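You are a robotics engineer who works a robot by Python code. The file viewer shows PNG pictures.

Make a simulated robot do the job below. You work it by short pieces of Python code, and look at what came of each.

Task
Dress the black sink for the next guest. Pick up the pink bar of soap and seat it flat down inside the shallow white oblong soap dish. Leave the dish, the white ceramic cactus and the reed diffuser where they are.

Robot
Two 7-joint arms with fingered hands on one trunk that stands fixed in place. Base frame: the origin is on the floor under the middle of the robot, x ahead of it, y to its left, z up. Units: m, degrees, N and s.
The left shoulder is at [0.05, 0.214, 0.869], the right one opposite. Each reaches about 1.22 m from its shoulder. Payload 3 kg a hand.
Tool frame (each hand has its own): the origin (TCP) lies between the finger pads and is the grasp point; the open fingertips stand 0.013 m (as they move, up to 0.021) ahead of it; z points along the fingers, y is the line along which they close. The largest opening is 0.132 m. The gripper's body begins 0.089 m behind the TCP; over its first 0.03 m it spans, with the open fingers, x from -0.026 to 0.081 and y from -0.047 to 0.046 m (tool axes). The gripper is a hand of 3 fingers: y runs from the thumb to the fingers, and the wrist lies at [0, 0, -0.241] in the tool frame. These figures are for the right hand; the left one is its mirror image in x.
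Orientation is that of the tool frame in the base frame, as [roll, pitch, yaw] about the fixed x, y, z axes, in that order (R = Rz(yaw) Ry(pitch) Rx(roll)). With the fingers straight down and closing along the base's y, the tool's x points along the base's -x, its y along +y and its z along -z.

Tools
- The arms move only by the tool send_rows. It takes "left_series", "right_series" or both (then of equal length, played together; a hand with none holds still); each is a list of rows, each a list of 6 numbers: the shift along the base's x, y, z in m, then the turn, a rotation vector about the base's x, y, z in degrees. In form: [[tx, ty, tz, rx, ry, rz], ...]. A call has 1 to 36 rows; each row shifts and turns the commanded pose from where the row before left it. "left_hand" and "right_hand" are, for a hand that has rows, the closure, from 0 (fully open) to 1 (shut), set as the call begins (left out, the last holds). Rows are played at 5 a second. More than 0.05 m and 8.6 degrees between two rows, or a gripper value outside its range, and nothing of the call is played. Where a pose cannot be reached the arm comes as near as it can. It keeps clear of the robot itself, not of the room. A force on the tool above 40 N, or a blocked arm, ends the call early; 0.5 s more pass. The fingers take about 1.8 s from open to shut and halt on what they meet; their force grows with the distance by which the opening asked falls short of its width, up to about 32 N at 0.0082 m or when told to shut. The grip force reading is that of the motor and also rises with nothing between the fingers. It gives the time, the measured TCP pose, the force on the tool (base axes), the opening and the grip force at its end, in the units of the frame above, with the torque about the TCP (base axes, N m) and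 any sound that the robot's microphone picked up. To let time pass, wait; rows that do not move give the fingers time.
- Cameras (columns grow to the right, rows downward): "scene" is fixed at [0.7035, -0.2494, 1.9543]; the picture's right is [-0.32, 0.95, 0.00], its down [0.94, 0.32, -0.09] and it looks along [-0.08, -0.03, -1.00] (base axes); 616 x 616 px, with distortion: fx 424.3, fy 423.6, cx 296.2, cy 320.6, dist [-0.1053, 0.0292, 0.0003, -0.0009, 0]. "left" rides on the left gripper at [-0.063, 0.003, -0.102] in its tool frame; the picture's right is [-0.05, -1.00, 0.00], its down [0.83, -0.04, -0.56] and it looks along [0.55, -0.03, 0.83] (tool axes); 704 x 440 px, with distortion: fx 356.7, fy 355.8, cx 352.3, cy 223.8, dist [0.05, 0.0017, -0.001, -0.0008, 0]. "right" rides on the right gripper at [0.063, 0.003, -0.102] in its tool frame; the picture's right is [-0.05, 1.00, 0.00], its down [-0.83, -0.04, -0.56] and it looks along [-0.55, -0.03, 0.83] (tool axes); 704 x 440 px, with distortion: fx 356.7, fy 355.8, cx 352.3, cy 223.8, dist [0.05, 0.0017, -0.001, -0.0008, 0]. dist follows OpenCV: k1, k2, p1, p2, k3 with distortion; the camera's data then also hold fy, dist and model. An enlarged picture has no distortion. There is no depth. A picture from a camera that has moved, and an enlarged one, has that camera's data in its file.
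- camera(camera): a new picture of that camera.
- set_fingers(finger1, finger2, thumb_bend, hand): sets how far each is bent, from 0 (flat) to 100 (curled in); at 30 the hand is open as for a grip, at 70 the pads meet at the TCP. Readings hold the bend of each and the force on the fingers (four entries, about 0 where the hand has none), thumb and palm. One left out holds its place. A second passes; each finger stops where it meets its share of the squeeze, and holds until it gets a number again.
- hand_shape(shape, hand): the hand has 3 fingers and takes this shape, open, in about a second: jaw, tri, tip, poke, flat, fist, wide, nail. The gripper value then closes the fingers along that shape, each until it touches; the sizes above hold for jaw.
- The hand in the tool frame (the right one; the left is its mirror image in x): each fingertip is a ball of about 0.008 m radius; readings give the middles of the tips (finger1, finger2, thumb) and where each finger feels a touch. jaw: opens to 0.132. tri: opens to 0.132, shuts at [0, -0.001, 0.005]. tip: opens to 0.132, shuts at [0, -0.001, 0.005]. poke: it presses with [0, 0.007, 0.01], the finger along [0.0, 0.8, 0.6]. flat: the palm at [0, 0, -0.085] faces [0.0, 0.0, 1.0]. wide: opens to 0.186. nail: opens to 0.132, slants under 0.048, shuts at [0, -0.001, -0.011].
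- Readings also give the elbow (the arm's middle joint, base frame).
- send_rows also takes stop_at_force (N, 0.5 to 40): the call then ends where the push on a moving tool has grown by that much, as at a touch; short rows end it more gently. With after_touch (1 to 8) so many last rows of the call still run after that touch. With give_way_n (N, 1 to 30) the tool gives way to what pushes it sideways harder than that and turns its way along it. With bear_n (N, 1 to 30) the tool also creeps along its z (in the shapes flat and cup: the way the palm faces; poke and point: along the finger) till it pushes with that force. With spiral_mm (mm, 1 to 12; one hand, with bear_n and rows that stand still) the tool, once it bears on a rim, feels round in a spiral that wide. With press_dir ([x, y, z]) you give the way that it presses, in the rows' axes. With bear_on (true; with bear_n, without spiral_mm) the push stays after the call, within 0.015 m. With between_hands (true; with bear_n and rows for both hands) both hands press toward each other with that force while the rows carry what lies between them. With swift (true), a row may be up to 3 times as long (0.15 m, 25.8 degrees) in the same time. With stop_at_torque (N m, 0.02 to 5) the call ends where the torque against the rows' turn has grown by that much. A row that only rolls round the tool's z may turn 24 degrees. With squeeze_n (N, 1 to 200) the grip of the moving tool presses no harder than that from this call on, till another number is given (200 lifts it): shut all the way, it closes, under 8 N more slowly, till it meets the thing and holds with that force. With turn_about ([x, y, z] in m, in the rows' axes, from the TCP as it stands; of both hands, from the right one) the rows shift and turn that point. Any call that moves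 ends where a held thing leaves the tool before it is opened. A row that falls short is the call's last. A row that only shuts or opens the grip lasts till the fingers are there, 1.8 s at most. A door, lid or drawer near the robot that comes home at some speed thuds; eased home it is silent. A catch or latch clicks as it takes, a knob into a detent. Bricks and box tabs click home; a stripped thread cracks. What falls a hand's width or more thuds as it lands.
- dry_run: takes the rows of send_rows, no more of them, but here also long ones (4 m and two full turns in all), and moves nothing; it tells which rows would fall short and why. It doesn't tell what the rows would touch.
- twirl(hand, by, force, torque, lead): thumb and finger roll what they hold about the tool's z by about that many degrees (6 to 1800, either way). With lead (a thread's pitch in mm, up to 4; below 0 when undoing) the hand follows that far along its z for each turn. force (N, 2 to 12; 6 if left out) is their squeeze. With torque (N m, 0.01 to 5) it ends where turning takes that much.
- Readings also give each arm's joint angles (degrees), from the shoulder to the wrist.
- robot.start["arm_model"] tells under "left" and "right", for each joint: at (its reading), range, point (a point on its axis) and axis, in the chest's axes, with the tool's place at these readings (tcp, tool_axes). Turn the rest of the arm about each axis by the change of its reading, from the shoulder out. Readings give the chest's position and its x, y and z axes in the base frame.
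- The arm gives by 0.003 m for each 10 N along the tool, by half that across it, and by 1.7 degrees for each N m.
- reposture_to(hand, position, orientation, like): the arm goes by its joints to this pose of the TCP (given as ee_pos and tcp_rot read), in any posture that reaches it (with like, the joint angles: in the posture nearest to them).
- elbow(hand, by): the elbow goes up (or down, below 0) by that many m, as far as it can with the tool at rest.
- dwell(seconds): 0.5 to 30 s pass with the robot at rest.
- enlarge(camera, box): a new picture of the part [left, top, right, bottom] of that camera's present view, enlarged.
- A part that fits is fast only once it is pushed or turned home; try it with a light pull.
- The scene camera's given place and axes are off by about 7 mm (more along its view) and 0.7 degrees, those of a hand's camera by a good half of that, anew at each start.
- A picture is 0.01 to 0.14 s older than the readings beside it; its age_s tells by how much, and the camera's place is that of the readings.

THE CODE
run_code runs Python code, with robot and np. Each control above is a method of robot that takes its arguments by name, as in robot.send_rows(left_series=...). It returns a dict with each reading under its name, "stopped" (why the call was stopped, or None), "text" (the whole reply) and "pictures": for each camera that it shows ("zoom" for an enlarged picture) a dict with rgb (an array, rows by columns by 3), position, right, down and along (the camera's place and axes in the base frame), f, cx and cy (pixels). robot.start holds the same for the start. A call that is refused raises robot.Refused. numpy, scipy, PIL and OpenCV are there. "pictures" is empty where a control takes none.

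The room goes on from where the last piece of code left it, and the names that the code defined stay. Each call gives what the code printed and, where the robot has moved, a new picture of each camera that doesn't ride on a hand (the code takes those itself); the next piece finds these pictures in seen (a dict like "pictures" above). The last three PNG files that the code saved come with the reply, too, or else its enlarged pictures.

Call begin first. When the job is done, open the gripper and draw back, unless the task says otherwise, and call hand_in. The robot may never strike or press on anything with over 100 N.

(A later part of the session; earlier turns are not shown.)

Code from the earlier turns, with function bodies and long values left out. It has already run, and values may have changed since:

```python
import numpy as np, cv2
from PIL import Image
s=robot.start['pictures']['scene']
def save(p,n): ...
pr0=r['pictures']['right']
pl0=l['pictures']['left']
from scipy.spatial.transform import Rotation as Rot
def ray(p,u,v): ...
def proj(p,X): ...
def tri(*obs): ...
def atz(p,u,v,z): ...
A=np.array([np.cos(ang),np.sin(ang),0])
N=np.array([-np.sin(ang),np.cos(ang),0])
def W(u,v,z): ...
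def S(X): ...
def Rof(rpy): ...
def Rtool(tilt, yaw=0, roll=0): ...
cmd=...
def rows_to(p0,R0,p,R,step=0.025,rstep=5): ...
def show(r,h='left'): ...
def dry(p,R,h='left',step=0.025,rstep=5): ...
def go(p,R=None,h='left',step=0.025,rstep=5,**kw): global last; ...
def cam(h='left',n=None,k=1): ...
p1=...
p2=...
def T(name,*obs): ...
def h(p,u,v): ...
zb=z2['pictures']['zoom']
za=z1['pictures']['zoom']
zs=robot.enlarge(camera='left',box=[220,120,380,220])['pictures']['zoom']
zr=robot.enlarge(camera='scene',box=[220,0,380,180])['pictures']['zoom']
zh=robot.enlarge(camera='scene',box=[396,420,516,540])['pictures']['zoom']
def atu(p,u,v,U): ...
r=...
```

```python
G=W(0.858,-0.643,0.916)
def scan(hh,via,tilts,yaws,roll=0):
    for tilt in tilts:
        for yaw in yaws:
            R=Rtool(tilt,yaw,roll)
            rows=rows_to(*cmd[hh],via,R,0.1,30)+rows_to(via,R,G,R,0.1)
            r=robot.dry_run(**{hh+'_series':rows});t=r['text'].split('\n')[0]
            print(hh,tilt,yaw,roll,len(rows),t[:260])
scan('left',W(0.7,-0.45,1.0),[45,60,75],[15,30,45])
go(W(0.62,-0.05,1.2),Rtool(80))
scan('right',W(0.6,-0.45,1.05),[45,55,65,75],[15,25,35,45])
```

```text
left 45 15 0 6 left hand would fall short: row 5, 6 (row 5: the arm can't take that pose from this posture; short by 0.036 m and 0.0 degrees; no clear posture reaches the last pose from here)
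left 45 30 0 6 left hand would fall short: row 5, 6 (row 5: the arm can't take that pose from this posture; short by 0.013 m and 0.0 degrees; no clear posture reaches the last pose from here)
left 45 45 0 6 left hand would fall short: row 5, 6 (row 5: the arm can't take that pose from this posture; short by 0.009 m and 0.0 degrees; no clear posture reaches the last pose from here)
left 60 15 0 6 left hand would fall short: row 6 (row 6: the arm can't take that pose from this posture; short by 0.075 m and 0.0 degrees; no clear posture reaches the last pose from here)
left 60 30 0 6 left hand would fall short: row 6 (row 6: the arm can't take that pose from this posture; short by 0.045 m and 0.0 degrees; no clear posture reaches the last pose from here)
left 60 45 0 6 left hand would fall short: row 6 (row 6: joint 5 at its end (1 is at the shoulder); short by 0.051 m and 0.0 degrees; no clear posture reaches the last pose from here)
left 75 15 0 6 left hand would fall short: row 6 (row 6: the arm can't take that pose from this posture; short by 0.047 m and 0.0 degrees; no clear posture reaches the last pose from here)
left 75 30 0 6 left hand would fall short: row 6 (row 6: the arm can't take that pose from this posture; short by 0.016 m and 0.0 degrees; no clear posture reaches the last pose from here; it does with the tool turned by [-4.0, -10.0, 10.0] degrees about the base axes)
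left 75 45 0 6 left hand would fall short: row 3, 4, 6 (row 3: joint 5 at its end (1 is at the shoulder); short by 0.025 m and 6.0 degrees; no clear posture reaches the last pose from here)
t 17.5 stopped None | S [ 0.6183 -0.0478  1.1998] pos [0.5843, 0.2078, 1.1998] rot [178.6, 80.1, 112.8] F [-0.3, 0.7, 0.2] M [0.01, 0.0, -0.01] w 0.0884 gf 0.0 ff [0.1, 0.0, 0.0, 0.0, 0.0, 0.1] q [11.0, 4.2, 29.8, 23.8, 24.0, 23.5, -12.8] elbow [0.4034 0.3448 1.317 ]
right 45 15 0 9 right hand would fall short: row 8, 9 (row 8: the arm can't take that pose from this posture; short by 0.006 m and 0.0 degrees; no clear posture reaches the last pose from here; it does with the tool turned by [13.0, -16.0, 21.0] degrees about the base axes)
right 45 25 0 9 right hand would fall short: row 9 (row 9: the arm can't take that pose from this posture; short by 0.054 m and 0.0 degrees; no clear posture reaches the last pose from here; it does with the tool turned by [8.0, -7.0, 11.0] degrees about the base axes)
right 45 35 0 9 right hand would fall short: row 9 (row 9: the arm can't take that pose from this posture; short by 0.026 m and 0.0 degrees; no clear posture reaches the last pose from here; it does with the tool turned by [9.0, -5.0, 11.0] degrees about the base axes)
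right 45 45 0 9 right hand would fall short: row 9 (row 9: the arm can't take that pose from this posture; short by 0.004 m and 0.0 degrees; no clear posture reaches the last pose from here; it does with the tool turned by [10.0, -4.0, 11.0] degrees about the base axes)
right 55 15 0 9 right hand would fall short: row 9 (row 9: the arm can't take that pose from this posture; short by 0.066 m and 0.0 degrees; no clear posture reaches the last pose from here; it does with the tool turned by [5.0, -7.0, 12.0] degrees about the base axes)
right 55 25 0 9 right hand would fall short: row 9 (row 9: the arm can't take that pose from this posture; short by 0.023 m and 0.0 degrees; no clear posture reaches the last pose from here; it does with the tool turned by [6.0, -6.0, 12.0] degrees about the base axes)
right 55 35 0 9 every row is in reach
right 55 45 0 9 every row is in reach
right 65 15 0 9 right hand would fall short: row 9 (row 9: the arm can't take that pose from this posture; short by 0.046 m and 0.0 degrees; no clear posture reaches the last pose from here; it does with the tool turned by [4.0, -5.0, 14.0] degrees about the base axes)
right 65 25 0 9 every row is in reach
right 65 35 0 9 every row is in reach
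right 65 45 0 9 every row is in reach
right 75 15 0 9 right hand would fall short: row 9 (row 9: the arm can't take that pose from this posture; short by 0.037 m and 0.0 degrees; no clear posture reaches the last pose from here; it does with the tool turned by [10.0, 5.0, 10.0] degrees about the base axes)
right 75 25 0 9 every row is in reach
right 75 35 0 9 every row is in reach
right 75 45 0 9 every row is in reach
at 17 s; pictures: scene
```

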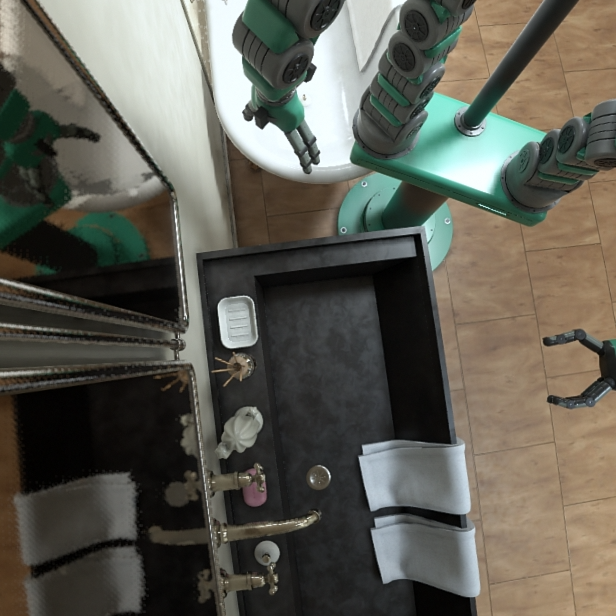

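```python
G=W(0.858,-0.643,0.919)
scan('right',W(0.6,-0.45,1.05),[52,56,60],[27,30,33,36])
G=W(0.452,-0.645,0.927)
scan('right',W(0.45,-0.5,1.05),[56],[33])
RG=Rtool(57,33)
r=dry(W(0.40,-0.47,1.10),RG,'right')
if 'every row' in r['text']:
    go(W(0.40,-0.47,1.10),RG,'right')
    q1=cam('right','a.png',2)
```

```text
right 52 27 0 9 right hand would fall short: row 9 (row 9: the arm can't take that pose from this posture; short by 0.025 m and 0.0 degrees; no clear posture reaches the last pose from here; it does with the tool turned by [7.0, -6.0, 12.0] degrees about the base axes)
right 52 30 0 9 right hand would fall short: row 9 (row 9: the arm can't take that pose from this posture; short by 0.015 m and 0.0 degrees; no clear posture reaches the last pose from here; it does with the tool turned by [7.0, -5.0, 12.0] degrees about the base axes)
right 52 33 0 9 right hand would fall short: row 9 (row 9: the arm can't take that pose from this posture; short by 0.006 m and 0.0 degrees; no clear posture reaches the last pose from here; it does with the tool turned by [8.0, -5.0, 12.0] degrees about the base axes)
right 52 36 0 9 every row is in reach
right 56 27 0 9 right hand would fall short: row 9 (row 9: the arm can't take that pose from this posture; short by 0.014 m and 0.0 degrees; no clear posture reaches the last pose from here; it does with the tool turned by [7.0, -5.0, 12.0] degrees about the base axes)
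right 56 30 0 9 right hand would fall short: row 9 (row 9: the arm can't take that pose from this posture; short by 0.004 m and 0.0 degrees; no clear posture reaches the last pose from here; it does with the tool turned by [11.0, 5.0, 9.0] degrees about the base axes)
right 56 33 0 9 every row is in reach
right 56 36 0 9 every row is in reach
right 60 27 0 9 right hand would fall short: row 9 (row 9: the arm can't take that pose from this posture; short by 0.004 m and 0.0 degrees; no clear posture reaches the last pose from here; it does with the tool turned by [11.0, 5.0, 9.0] degrees about the base axes)
right 60 30 0 9 every row is in reach
right 60 33 0 9 every row is in reach
right 60 36 0 9 every row is in reach
right 56 33 0 6 every row is in reach
every row is in reach
right fingertips at the last pose, as now bent (base frame): [[0.595, -0.203, 1.087], [0.606, -0.21, 1.107], [0.519, -0.331, 1.097]]
t 20.2 stopped None | S [ 0.3984 -0.4722  1.099 ] pos [0.556, -0.2693, 1.099] rot [-179.7, 56.9, 147.1] F [0.2, 0.0, 0.4] M [0.03, 0.04, 0.0] w 0.1318 gf 0.1 ff [0.0, 0.0, 0.1, 0.0, 0.1, 0.1] q [-15.3, -2.4, -26.0, 35.2, 28.2, 3.8, -56.7] elbow [ 0.1263 -0.0938  1.3584]
at 20 s; pictures: scene, a.png
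```

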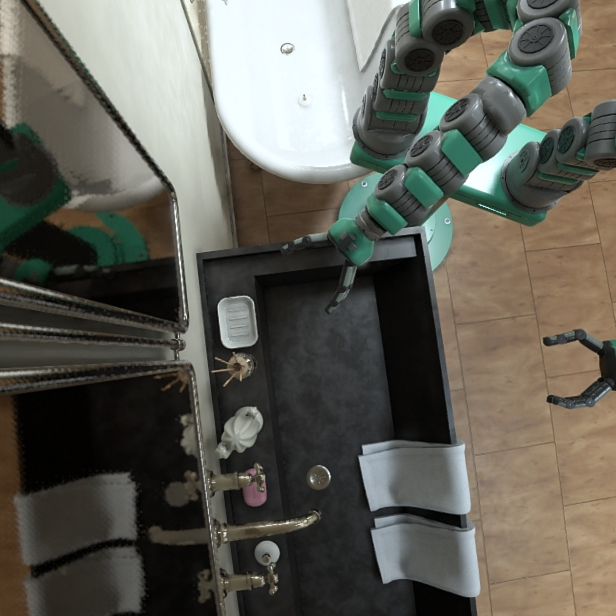

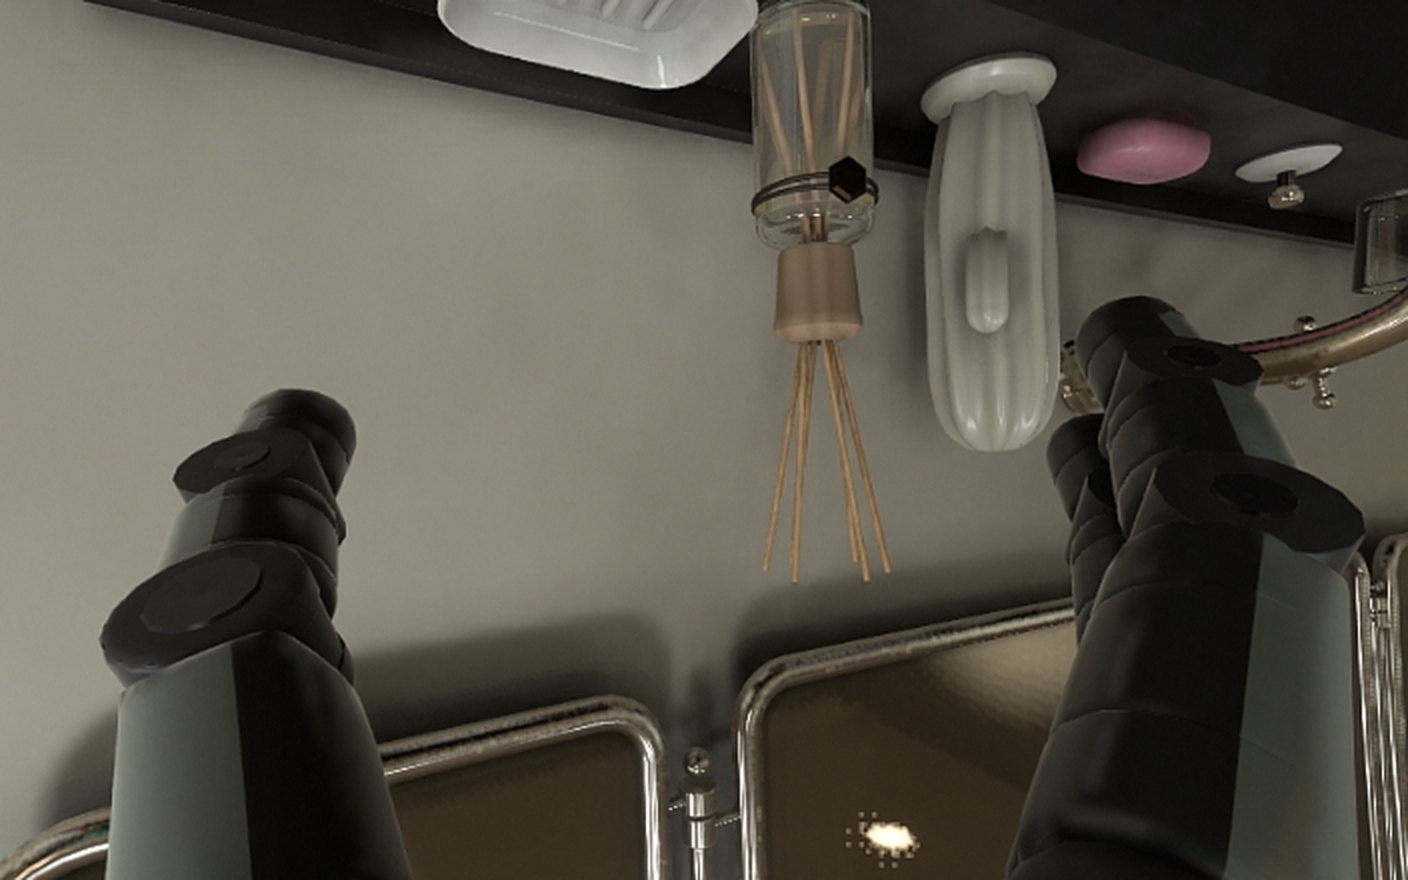

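```python
def camf(n,k=2,hh='right'):
    p=robot.camera(camera=hh)['pictures'][hh]
    im=Image.fromarray(p['rgb'][::-1,::-1]); im.resize((im.width*k,im.height*k),Image.LANCZOS).save(n)
    return p
def hf(p,u,v,k=2): return (p,703-(u+0.5)/k+0.5,439-(v+0.5)/k+0.5)
go(W(0.43,-0.56,1.03),Rtool(25,10),'right'); q2=camf('a.png')
go(W(0.44,-0.55,0.975),RG,'right'); q3=camf('b.png')
```

```text
t 22.3 stopped None | S [ 0.4306 -0.5608  1.0314] pos [0.6215, -0.3372, 1.0314] rot [-179.9, 25.2, 124.2] F [-1.2, 0.2, -0.2] M [-0.01, -0.02, 0.01] w 0.1318 gf 0.1 ff [0.0, 0.0, 0.1, 0.0, 0.0, 0.1] q [24.1, 4.2, -22.3, 22.2, 28.7, 19.2, -51.5] elbow [ 0.2552 -0.2614  1.3726]
t 24.4 stopped None | S [ 0.4413 -0.5497  0.9747] pos [0.6267, -0.3227, 0.9747] rot [179.4, 57.2, 146.7] F [-0.6, 0.2, -0.2] M [-0.02, -0.02, -0.01] w 0.1318 gf 0.2 ff [0.0, 0.0, 0.0, 0.0, 0.0, 0.0] q [-5.4, 4.4, -20.5, 35.9, 30.1, -5.5, -59.1] elbow [ 0.2401 -0.1883  1.305 ]
at 24 s; pictures: scene, a.png, b.png
```

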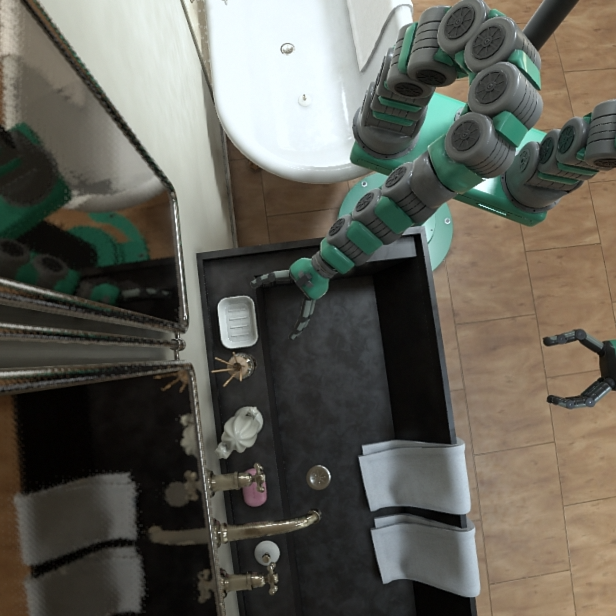

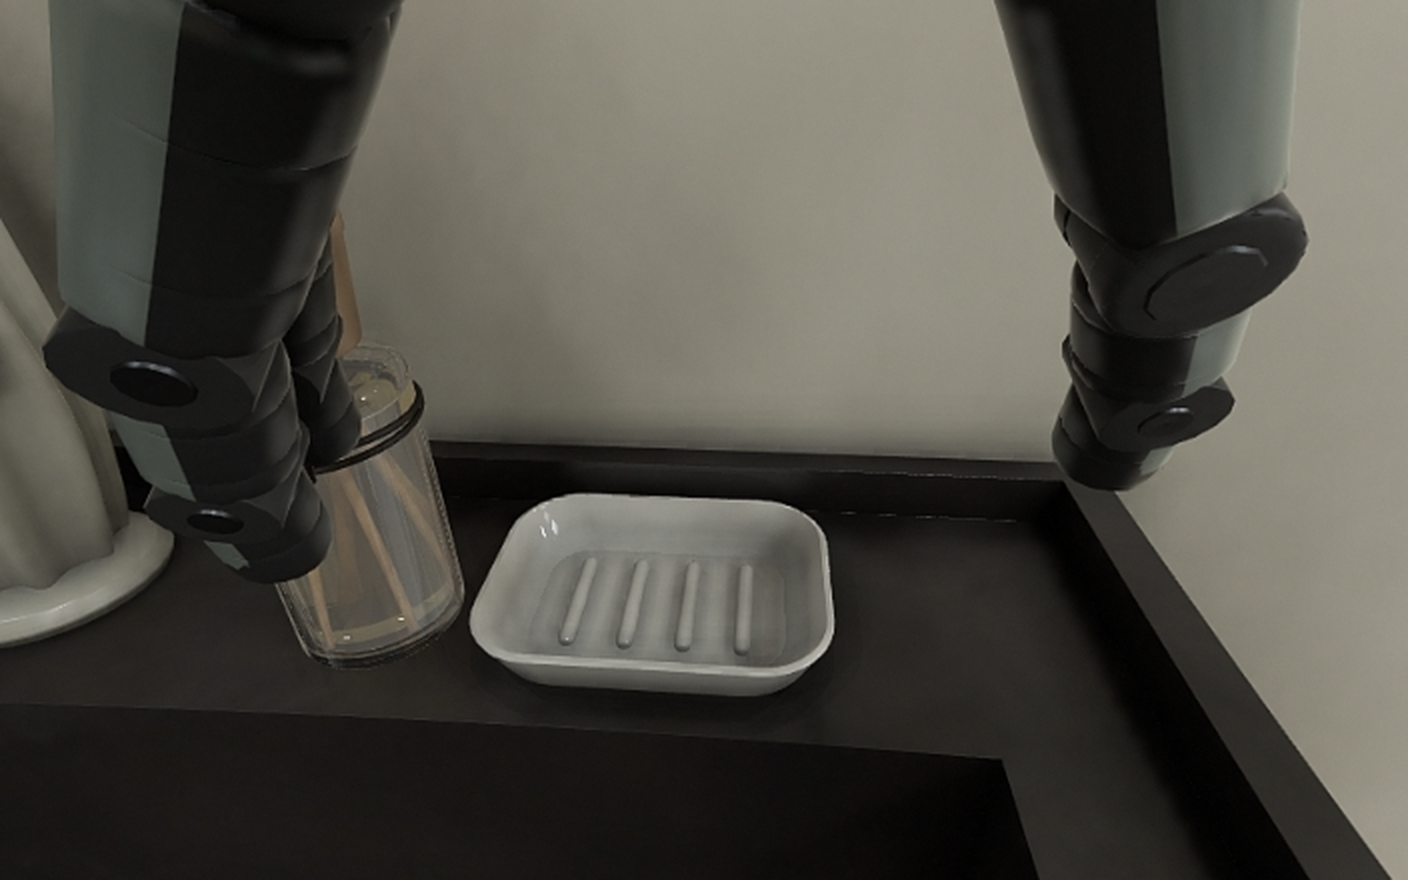

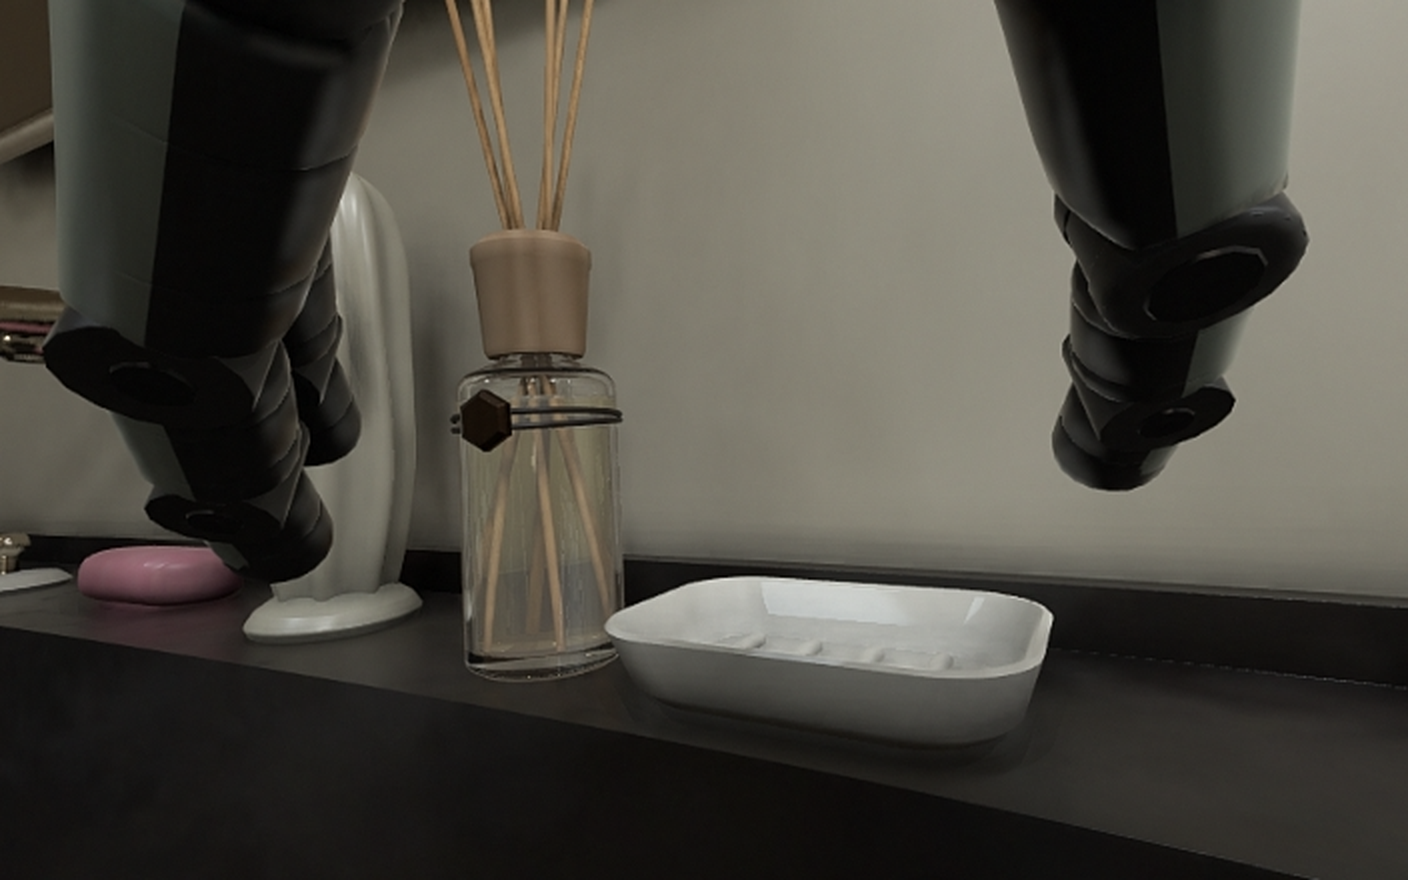

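```python
from scipy.optimize import least_squares
def sd_rr(P,cu,cv,th,a,b,r):
    c,s_=np.cos(th),np.sin(th);d=P[:,:2]-[cu,cv];x=d[:,0]*c+d[:,1]*s_;y=-d[:,0]*s_+d[:,1]*c
    qx=np.abs(x)-(a-r);qy=np.abs(y)-(b-r)
    return np.hypot(np.maximum(qx,0),np.maximum(qy,0))+np.minimum(np.maximum(qx,qy),0)-r
def Sx(X): return np.array([X@A,X@N,X[2]])
def az(ob,z):
    o,w=ray(*ob);return Sx(o+w*(z-o[2])/w[2])
rim2=[(570,494),(650,495),(750,500),(800,508),(826,535),(831,580),(834,625),(820,658),(770,676),(650,669),(520,661),(482,645),(470,620),(490,570),(520,516)]
rim3=[(740,576),(850,583),(970,590),(1030,600),(1054,618),(1040,655),(980,678),(850,665),(700,649),(630,640),(605,626),(650,598),(700,580)]
obs=[hf(q2,*x) for x in rim2]+[hf(q3,*x) for x in rim3]
f=lambda x: sd_rr(np.array([az(o,x[6]) for o in obs]),*x[:6])
sol=least_squares(f,[0.45,-0.645,0.03,0.065,0.045,0.02,0.92],x_scale=0.01);print(sol.x.round(4),np.degrees(sol.x[2]),np.abs(sol.fun).max());dish=sol.x
T('rib4 far',hf(q2,747,567),hf(q3,944,657));T('rib3',hf(q2,693,564),hf(q3,877,650));T('rib2',hf(q2,641,562),hf(q3,815,643));T('rib1',hf(q2,591,560),hf(q3,757,637))
for z in [0.89,0.895,0.9,0.905]:
    print(z,[az(o,z).round(4)[:2] for o in [hf(q2,30,702),hf(q2,500,728),hf(q2,1002,759),hf(q3,10,627),hf(q3,600,730),hf(q3,1300,875)]])
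print([az(hf(q2,*x),0.897).round(4) for x in [(345,668),(465,605),(290,630)]])
T('diffuser medal',hf(q3,485,420),(q1,847/2,180/2))
```

```text
[ 0.4606 -0.6451  0.0206  0.0596  0.0434  0.0235  0.9253] 1.1814528092548735 0.0039720168243409515
rib4 far [ 0.4313 -0.6656  0.9107] [0.0019, 0.0019]
rib3 [ 0.4517 -0.6657  0.9102] [0.0016, 0.0016]
rib2 [ 0.4716 -0.6643  0.9105] [0.0015, 0.0015]
rib1 [ 0.4912 -0.6626  0.911 ] [0.002, 0.002]
0.89 [array([ 0.6699, -0.5997]), array([ 0.5063, -0.6039]), array([ 0.3465, -0.6119]), array([ 0.9554, -0.6063]), array([ 0.5263, -0.6188]), array([ 0.3618, -0.6257])]
0.895 [array([ 0.6637, -0.5963]), array([ 0.5041, -0.6004]), array([ 0.3481, -0.6083]), array([ 0.9221, -0.5971]), array([ 0.5178, -0.609 ]), array([ 0.3628, -0.6155])]
0.9 [array([ 0.6576, -0.593 ]), array([ 0.5019, -0.597 ]), array([ 0.3498, -0.6046]), array([ 0.8888, -0.588 ]), array([ 0.5093, -0.5991]), array([ 0.3638, -0.6052])]
0.905 [array([ 0.6514, -0.5896]), array([ 0.4997, -0.5935]), array([ 0.3515, -0.601 ]), array([ 0.8556, -0.5788]), array([ 0.5008, -0.5892]), array([ 0.3648, -0.5949])]
[array([ 0.5661, -0.6167,  0.897 ]), array([ 0.537 , -0.6495,  0.897 ]), array([ 0.5963, -0.6313,  0.897 ])]
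diffuser medal [ 0.5686 -0.6163  0.9881] [0.0, 0.0]
at 24 s; pictures: none, as the robot has not moved
```

```python
go(W(0.48,-0.48,0.99),RG,'right')
go(W(0.70,-0.48,0.99),RG,'right'); q4=camf('a.png')
go(W(0.78,-0.51,0.96),RG,'right',step=0.015); q5=camf('b.png')
```

```text
t 25.5 stopped None | S [ 0.482  -0.4817  0.9912] pos [0.6362, -0.244, 0.9912] rot [179.7, 57.1, 146.7] F [-0.1, 0.8, 0.0] M [0.02, 0.0, -0.04] w 0.1318 gf 0.1 ff [0.1, 0.0, 0.0, 0.1, 0.0, 0.0] q [-12.5, 4.4, -28.5, 33.9, 37.7, 0.1, -51.7] elbow [ 0.2361 -0.1055  1.276 ]
t 27.9 stopped None | S [ 0.7    -0.4799  0.9884] pos [0.8347, -0.1537, 0.9884] rot [179.9, 57.0, 146.6] F [0.3, 0.0, 0.2] M [-0.02, 0.0, 0.03] w 0.1318 gf 0.0 ff [0.0, 0.0, 0.0, 0.0, 0.0, 0.0] q [21.9, 10.9, -34.9, 14.9, -3.7, 13.2, -11.0] elbow [ 0.3542 -0.1957  1.2313]
t 29.7 stopped None | S [ 0.7791 -0.5096  0.9587] pos [0.919, -0.1487, 0.9587] rot [179.9, 57.0, 146.7] F [0.0, 0.5, -0.5] M [0.02, 0.03, 0.0] w 0.1318 gf 0.1 ff [0.0, 0.0, 0.0, 0.0, 0.0, 0.1] q [22.3, 19.1, -28.8, 8.5, -31.1, 18.3, -6.5] elbow [ 0.411  -0.2801  1.1884]
at 30 s; pictures: scene, a.png, b.png
```

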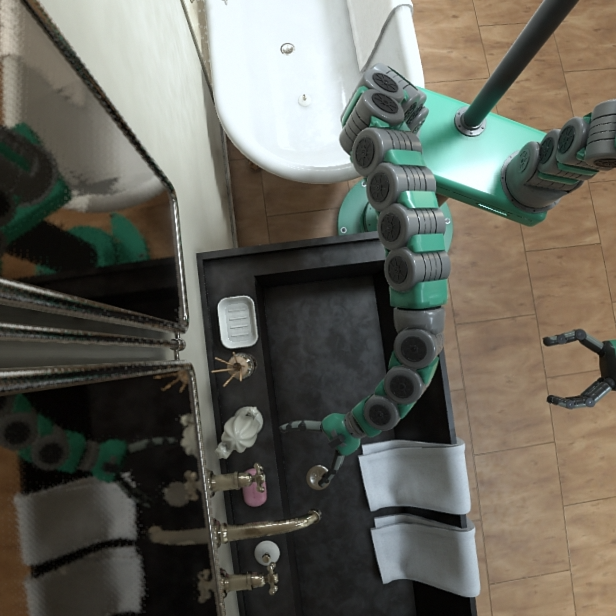

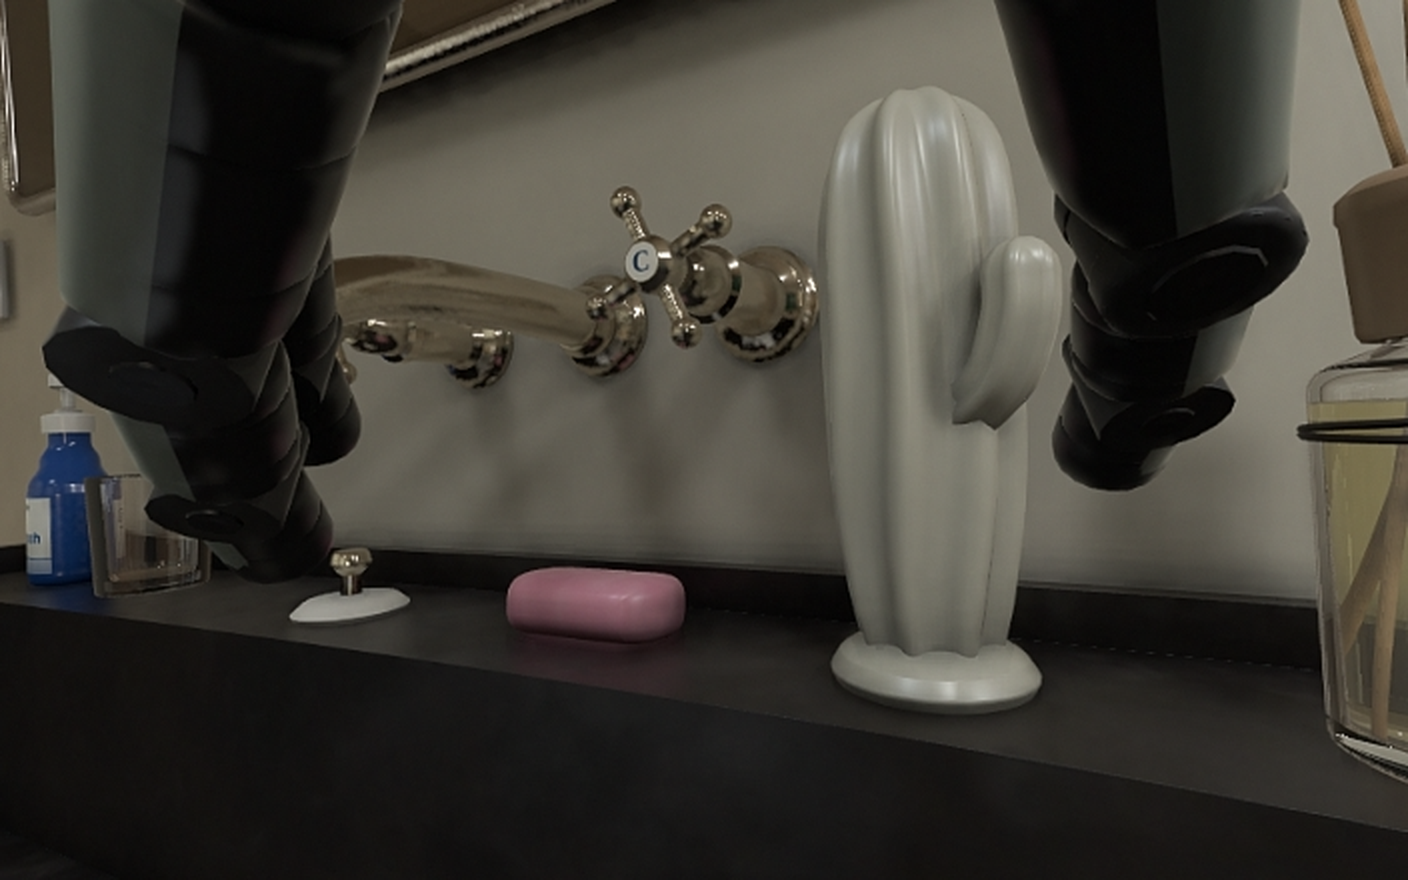

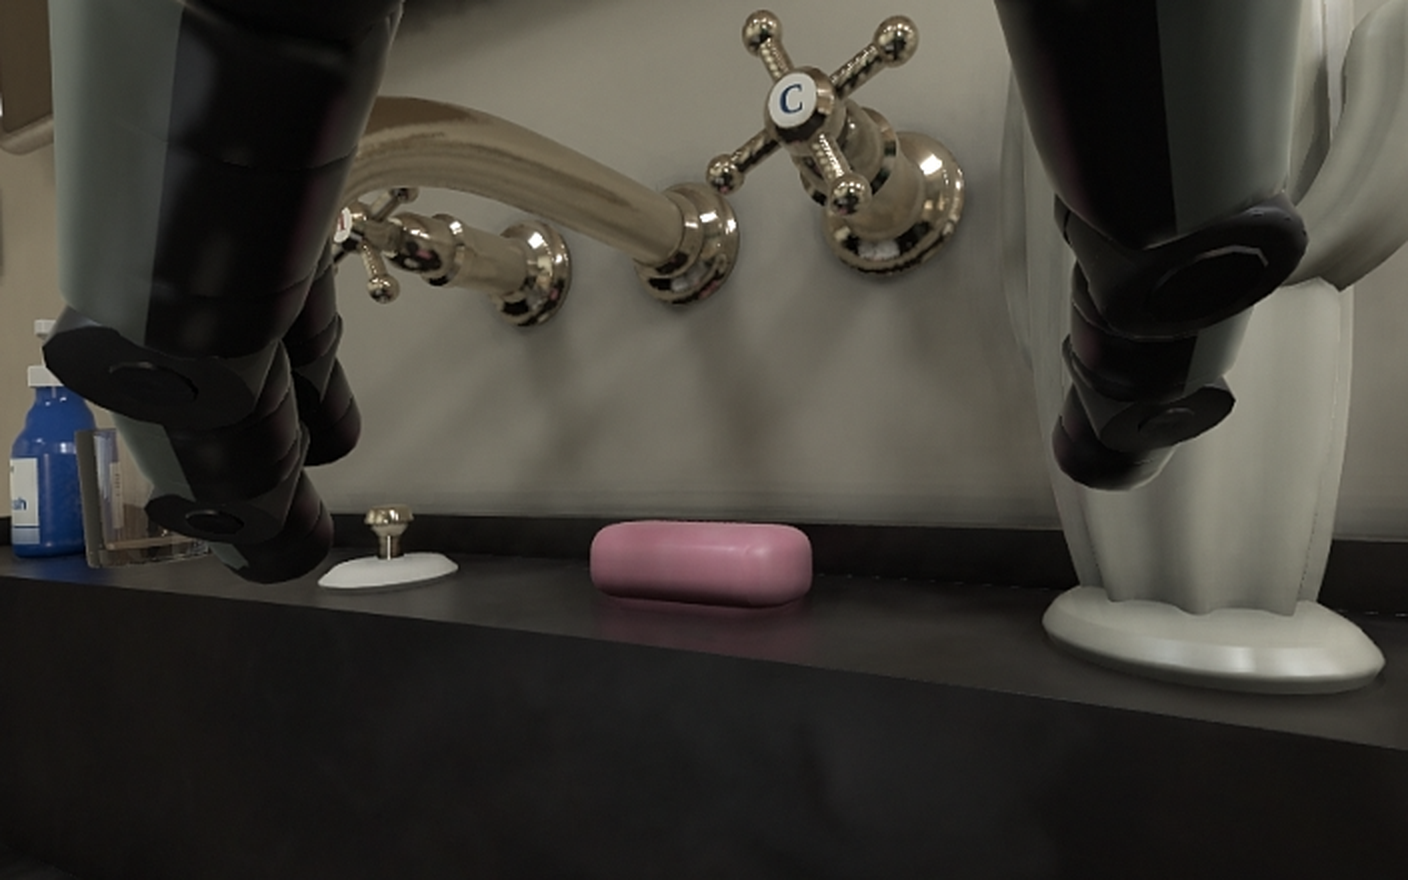

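```python
def camid(p):
    if p is p1 or p is p2 or p is zs or p is pl0 or p.get('id')=='left': return 0
    if p is s or p is za or p is zb or p.get('id')=='scene': return 2
    return 1
def corr(p,c):
    c=c[6*camid(p):6*camid(p)+6]
    R=np.c_[p['right'],p['down'],p['along']];R2=R@Rot.from_rotvec(np.radians(c[3:])).as_matrix()
    q=dict(p);q['position']=np.array(p['position'])+R@c[:3];q['right'],q['down'],q['along']=R2.T;return q
F={'C':[h(p1,362,131),h(p2,706,151),hf(q4,641,262),hf(q5,790,99)],
'low':[h(p1,407,179),h(p2,727,195),hf(q4,685,333),hf(q5,849,194)],
'left':[h(p1,319,147),h(p2,653,167),hf(q4,598,307),hf(q5,724,174)],
'top':[h(p1,321,62),h(p2,682,85),hf(q4,625,201),hf(q5,762,31),(zb,312,294)],
'right':[h(p2,761,118),hf(q4,714,220),hf(q5,897,39),(zb,303,208)],
'plug':[h(p2,351,316),hf(q4,350,558),hf(q5,389,516),h(q1,1287,195),(zb,333,563)],
'Hlow':[h(p2,342,181),hf(q5,383,289)],
'inner':[h(p1,1087,402),h(p2,1353,410),hf(q2,1002,759),(za,304,25),(pr0,409,213)],
'outer':[h(p1,1115,273),h(p2,1345,279),(s,197,253.5),(pr0,310,253)],
'rib4f':[hf(q2,747,567),hf(q3,944,657),(za,204,167)],
'rib1f':[hf(q2,591,560),hf(q3,757,637),(za,215,270)],
'rib4n':[hf(q2,743,647),(za,269,159)],
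'rib1n':[hf(q2,567,639),(za,282,262)],
'medal':[h(p1,795,273),h(p2,1086,282),hf(q3,483,420),h(q1,847,180)],
'front':[(s,424,226.5),(pl0,440,176)]}
names=list(F);X0=np.array([tri(*F[n])[0] for n in names])
sig=np.r_[[0.003]*3,[0.3]*3,[0.003]*3,[0.3]*3,[0.005,0.005,0.01],[0.5]*3]
def res(x):
    c=x[:18];X=x[18:].reshape(-1,3);o=[c/sig]
    for n,P in zip(names,X):
        for p,u,v in F[n]: o.append((proj(corr(p,c),P)[0]-[u,v])/(p['f']*0.003))
    return np.concatenate(o)
sol=least_squares(res,np.r_[np.zeros(18),X0.ravel()],x_scale=np.r_[sig,[0.003]*X0.size],loss='soft_l1');C=sol.x[:18]
print(C.reshape(3,6).round(4),np.sqrt((sol.fun[18:]**2).mean()),np.abs(sol.fun[18:]).max())
for n,P in zip(names,sol.x[18:].reshape(-1,3)): print(n,S(P))
cc=lambda ob:(corr(ob[0],C),ob[1],ob[2])
rimz=[(232,107),(190,116),(160,145),(163,220),(174,292),(200,318),(255,317),(300,308),(320,275),(314,205),(305,135),(275,106)]
obs=[cc(hf(q2,*x)) for x in rim2]+[cc(hf(q3,*x)) for x in rim3]+[cc((za,*x)) for x in rimz]
sol=least_squares(f,dish,x_scale=0.01);print('dish',sol.x.round(4),np.degrees(sol.x[2]),np.abs(sol.fun).max());dish=sol.x
# soap outline fit
def soap_pts(p,box=None):
    im=p['rgb'].astype(int);m=((im[...,0]-im[...,1]>18)&(im[...,2]-im[...,1]>2)).astype(np.uint8)
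    m=cv2.morphologyEx(m,cv2.MORPH_OPEN,np.ones((3,3)));n,l,st,_=cv2.connectedComponentsWithStats(m);k=1+np.argmax(st[1:,4]);return (l==k).astype(np.uint8)
ims=[]
for p in [q4,q5,zs,zb]:
    m=soap_pts(p);ys,xs=np.nonzero(m);im=p['rgb'].copy();cs,_=cv2.findContours(m,0,1);cv2.drawContours(im,cs,-1,(0,255,0),1)
    ims.append(cv2.resize(im[max(0,ys.min()-15):ys.max()+15,xs.min()-15:xs.max()+15],(500,300)))
Image.fromarray(np.vstack([np.hstack(ims[:2]),np.hstack(ims[2:])])).save('a.png')
```

```text
[[ 2.000e-04  5.000e-04  2.000e-03 -5.420e-02 -6.410e-02  3.045e-01]
 [-6.000e-04 -1.700e-03 -8.600e-03  1.069e-01 -1.305e-01  5.780e-02]
 [ 4.000e-04  2.900e-03  1.170e-02 -7.313e-01  1.623e-01 -4.726e-01]] 0.536119508415787 1.8220097514593394
C [ 0.7957 -0.5965  1.0591]
low [ 0.7828 -0.6064  1.0311]
left [ 0.824  -0.6046  1.0462]
top [ 0.8089 -0.6058  1.0877]
right [ 0.7678 -0.6083  1.0727]
plug [ 1.0251 -0.6195  0.9301]
Hlow [ 0.991  -0.5974  1.0324]
inner [ 0.3462 -0.5994  0.8979]
outer [ 0.2818 -0.7344  0.9202]
rib4f [ 0.4292 -0.6664  0.9054]
rib1f [ 0.4915 -0.664   0.9055]
rib4n [ 0.4263 -0.6271  0.9048]
rib1n [ 0.4887 -0.6243  0.9046]
medal [ 0.5599 -0.6059  0.9858]
front [ 0.2605 -0.1684  0.9269]
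dish [ 0.4592 -0.6449  0.0227  0.0621  0.0447  0.0249  0.9211] 1.3019878097125734 0.0032194030605251257
at 30 s; pictures: a.png
```

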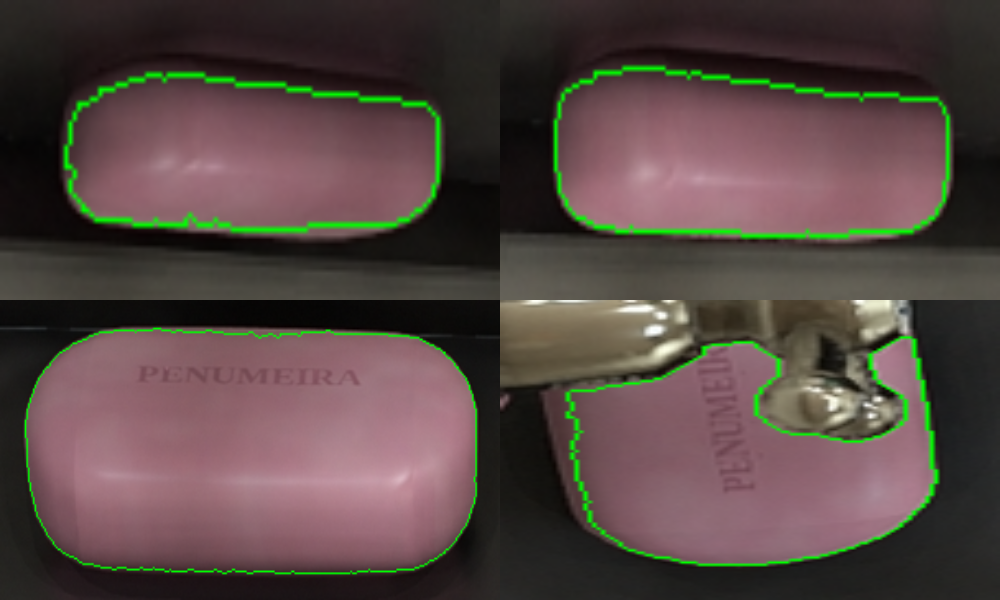

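```python
def sdf(P,x):
    cu,cv,th,a,b,r,z0,hh_,e=x
    d=sd_rr(P,cu,cv,th,a,b,r)+e;w=np.abs(P[:,2]-(z0+hh_/2))-(hh_/2-e)
    return np.hypot(np.maximum(d,0),np.maximum(w,0))+np.minimum(np.maximum(d,w),0)-e
sil=[hf(q4,*x) for x in [(506,600),(517,576),(550,568),(620,570),(668,574),(686,600),(676,631),(635,642),(570,636),(520,628)]]
sil+=[hf(q5,*x) for x in [(590,560),(600,530),(630,521),(700,521),(780,524),(803,535),(812,565),(802,594),(760,606),(680,602),(610,594)]]
sil+=[(zs,*x) for x in [(229,200),(240,165),(275,143),(370,141),(460,145),(492,162),(504,205),(494,252),(460,274),(370,276),(280,274),(242,255)]]
sil+=[(zb,*x) for x in [(247,295),(252,335),(268,355),(293,361),(320,353),(336,328),(334,290),(258,226),(280,217)]]
rays=[ray(*cc(o)) for o in sil]
def fs(x):
    o=[]
    for a,w in rays:
        t0=(W(0.858,-0.643,0.91)-a)@w;ts=t0+np.linspace(-0.06,0.06,241);P=a+ts[:,None]*w
        o.append(sdf(np.c_[P@A,P@N,P[:,2]],x).min())
    return np.array(o)
sol=least_squares(fs,[0.858,-0.643,0.02,0.045,0.028,0.022,0.897,0.028,0.009],x_scale=0.01);soap=sol.x;print(soap.round(4),np.degrees(soap[2]),np.abs(sol.fun).max())
for z in [0.895,0.898,0.901]:
    print(z,[az(cc(o),z).round(4)[:2] for o in [hf(q5,20,578),hf(q5,700,655),hf(q5,1400,748),(zs,0,359),(zs,703,366),(zb,350,0),(zb,420,616)]])
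r=dry(W(0.80,-0.17,1.17),Rtool(80,5))
if 'every row' in r['text']:
    go(W(0.80,-0.17,1.17),Rtool(80,5)); p3=cam('left','a.png',2); p3['id']='left'
```

```text
[ 0.8592 -0.6369  0.021   0.0444  0.0276  0.0235  0.9004  0.0252  0.0106] 1.2038844950163532 0.0021851785610127687
0.895 [array([ 1.3105, -0.5729]), array([ 0.8285, -0.5837]), array([ 0.6761, -0.5912]), array([ 0.9633, -0.5769]), array([ 0.7513, -0.5855]), array([ 0.6794, -0.5853]), array([ 1.0802, -0.571 ])]
0.898 [array([ 1.283, -0.565]), array([ 0.8232, -0.5752]), array([ 0.6778, -0.5824]), array([ 0.9617, -0.5735]), array([ 0.7518, -0.582 ]), array([ 0.679 , -0.5851]), array([ 1.0787, -0.5708])]
0.901 [array([ 1.2555, -0.557 ]), array([ 0.8179, -0.5667]), array([ 0.6795, -0.5736]), array([ 0.9602, -0.57  ]), array([ 0.7523, -0.5784]), array([ 0.6786, -0.5849]), array([ 1.0772, -0.5706])]
every row is in reach
left fingertips at the last pose, as now bent (base frame): [[0.848, 0.188, 1.18], [0.846, 0.192, 1.156], [0.753, 0.14, 1.168]]
t 32.0 stopped None | S [ 0.7996 -0.1682  1.1697] pos [0.7989, 0.1716, 1.1697] rot [-179.4, 80.0, 119.4] F [0.4, 0.2, -0.8] M [-0.03, -0.01, 0.01] w 0.0884 gf 0.0 ff [0.1, 0.0, 0.1, 0.0, 0.0, 0.1] q [-14.0, 13.0, 27.3, 12.6, 41.8, 25.9, -9.2] elbow [0.5442 0.1845 1.2707]
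at 32 s; pictures: scene, a.png
```

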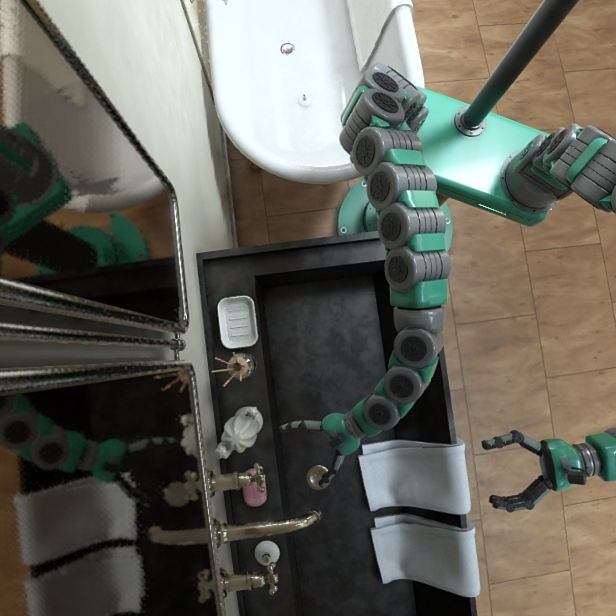

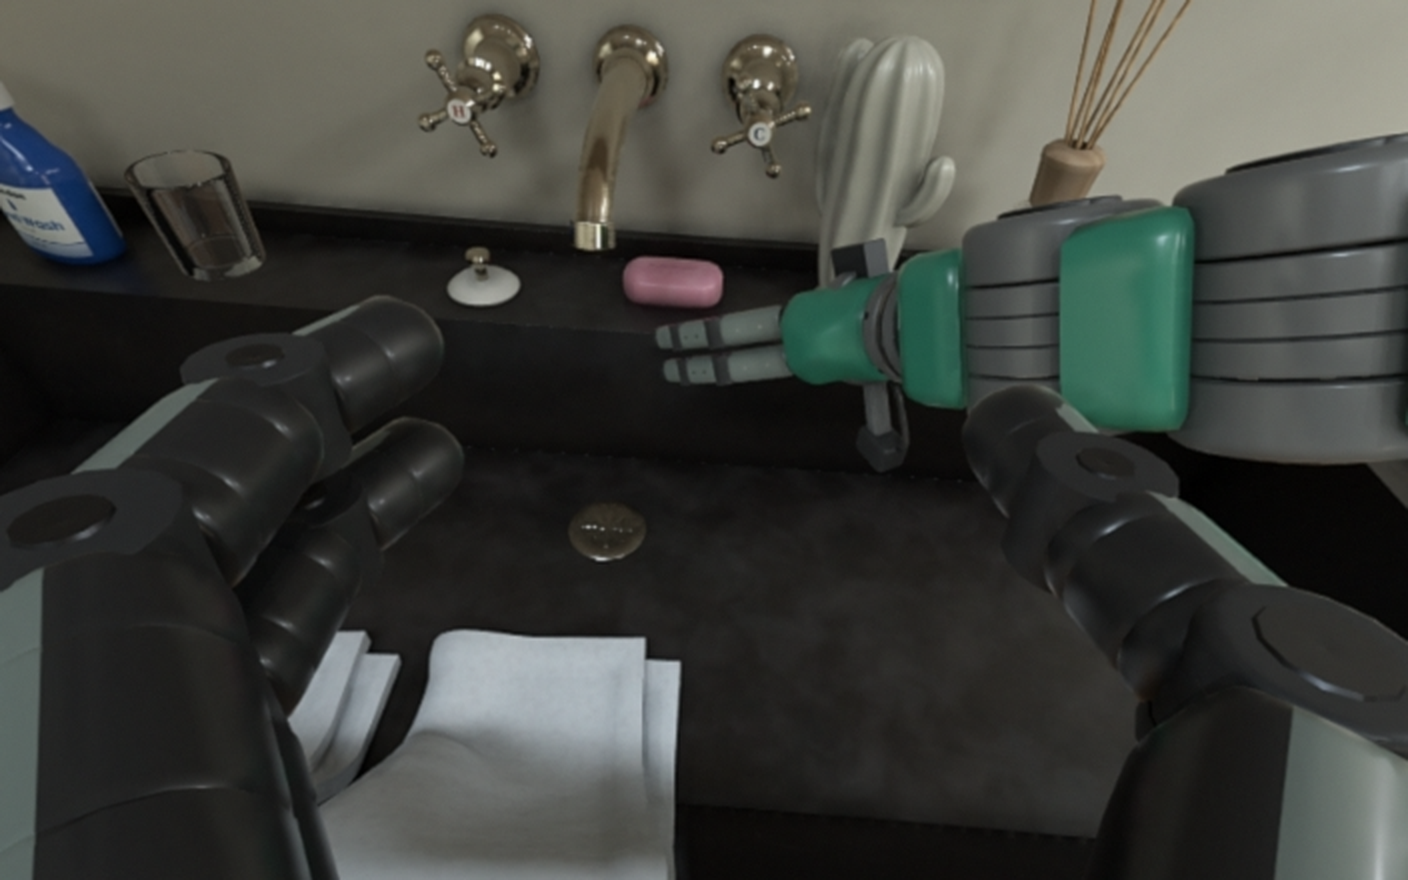

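```python
e1=robot.enlarge(camera='left',box=[310,90,510,250])['pictures']['zoom'];e1['id']='left';save(e1,'a.png')
e2=robot.enlarge(camera='scene',box=[270,385,390,505])['pictures']['zoom'];e2['id']='scene';save(e2,'b.png')
print(e1['rgb'].shape)
```

```text
(442, 704, 3)
at 32 s; pictures: a.png, b.png
```

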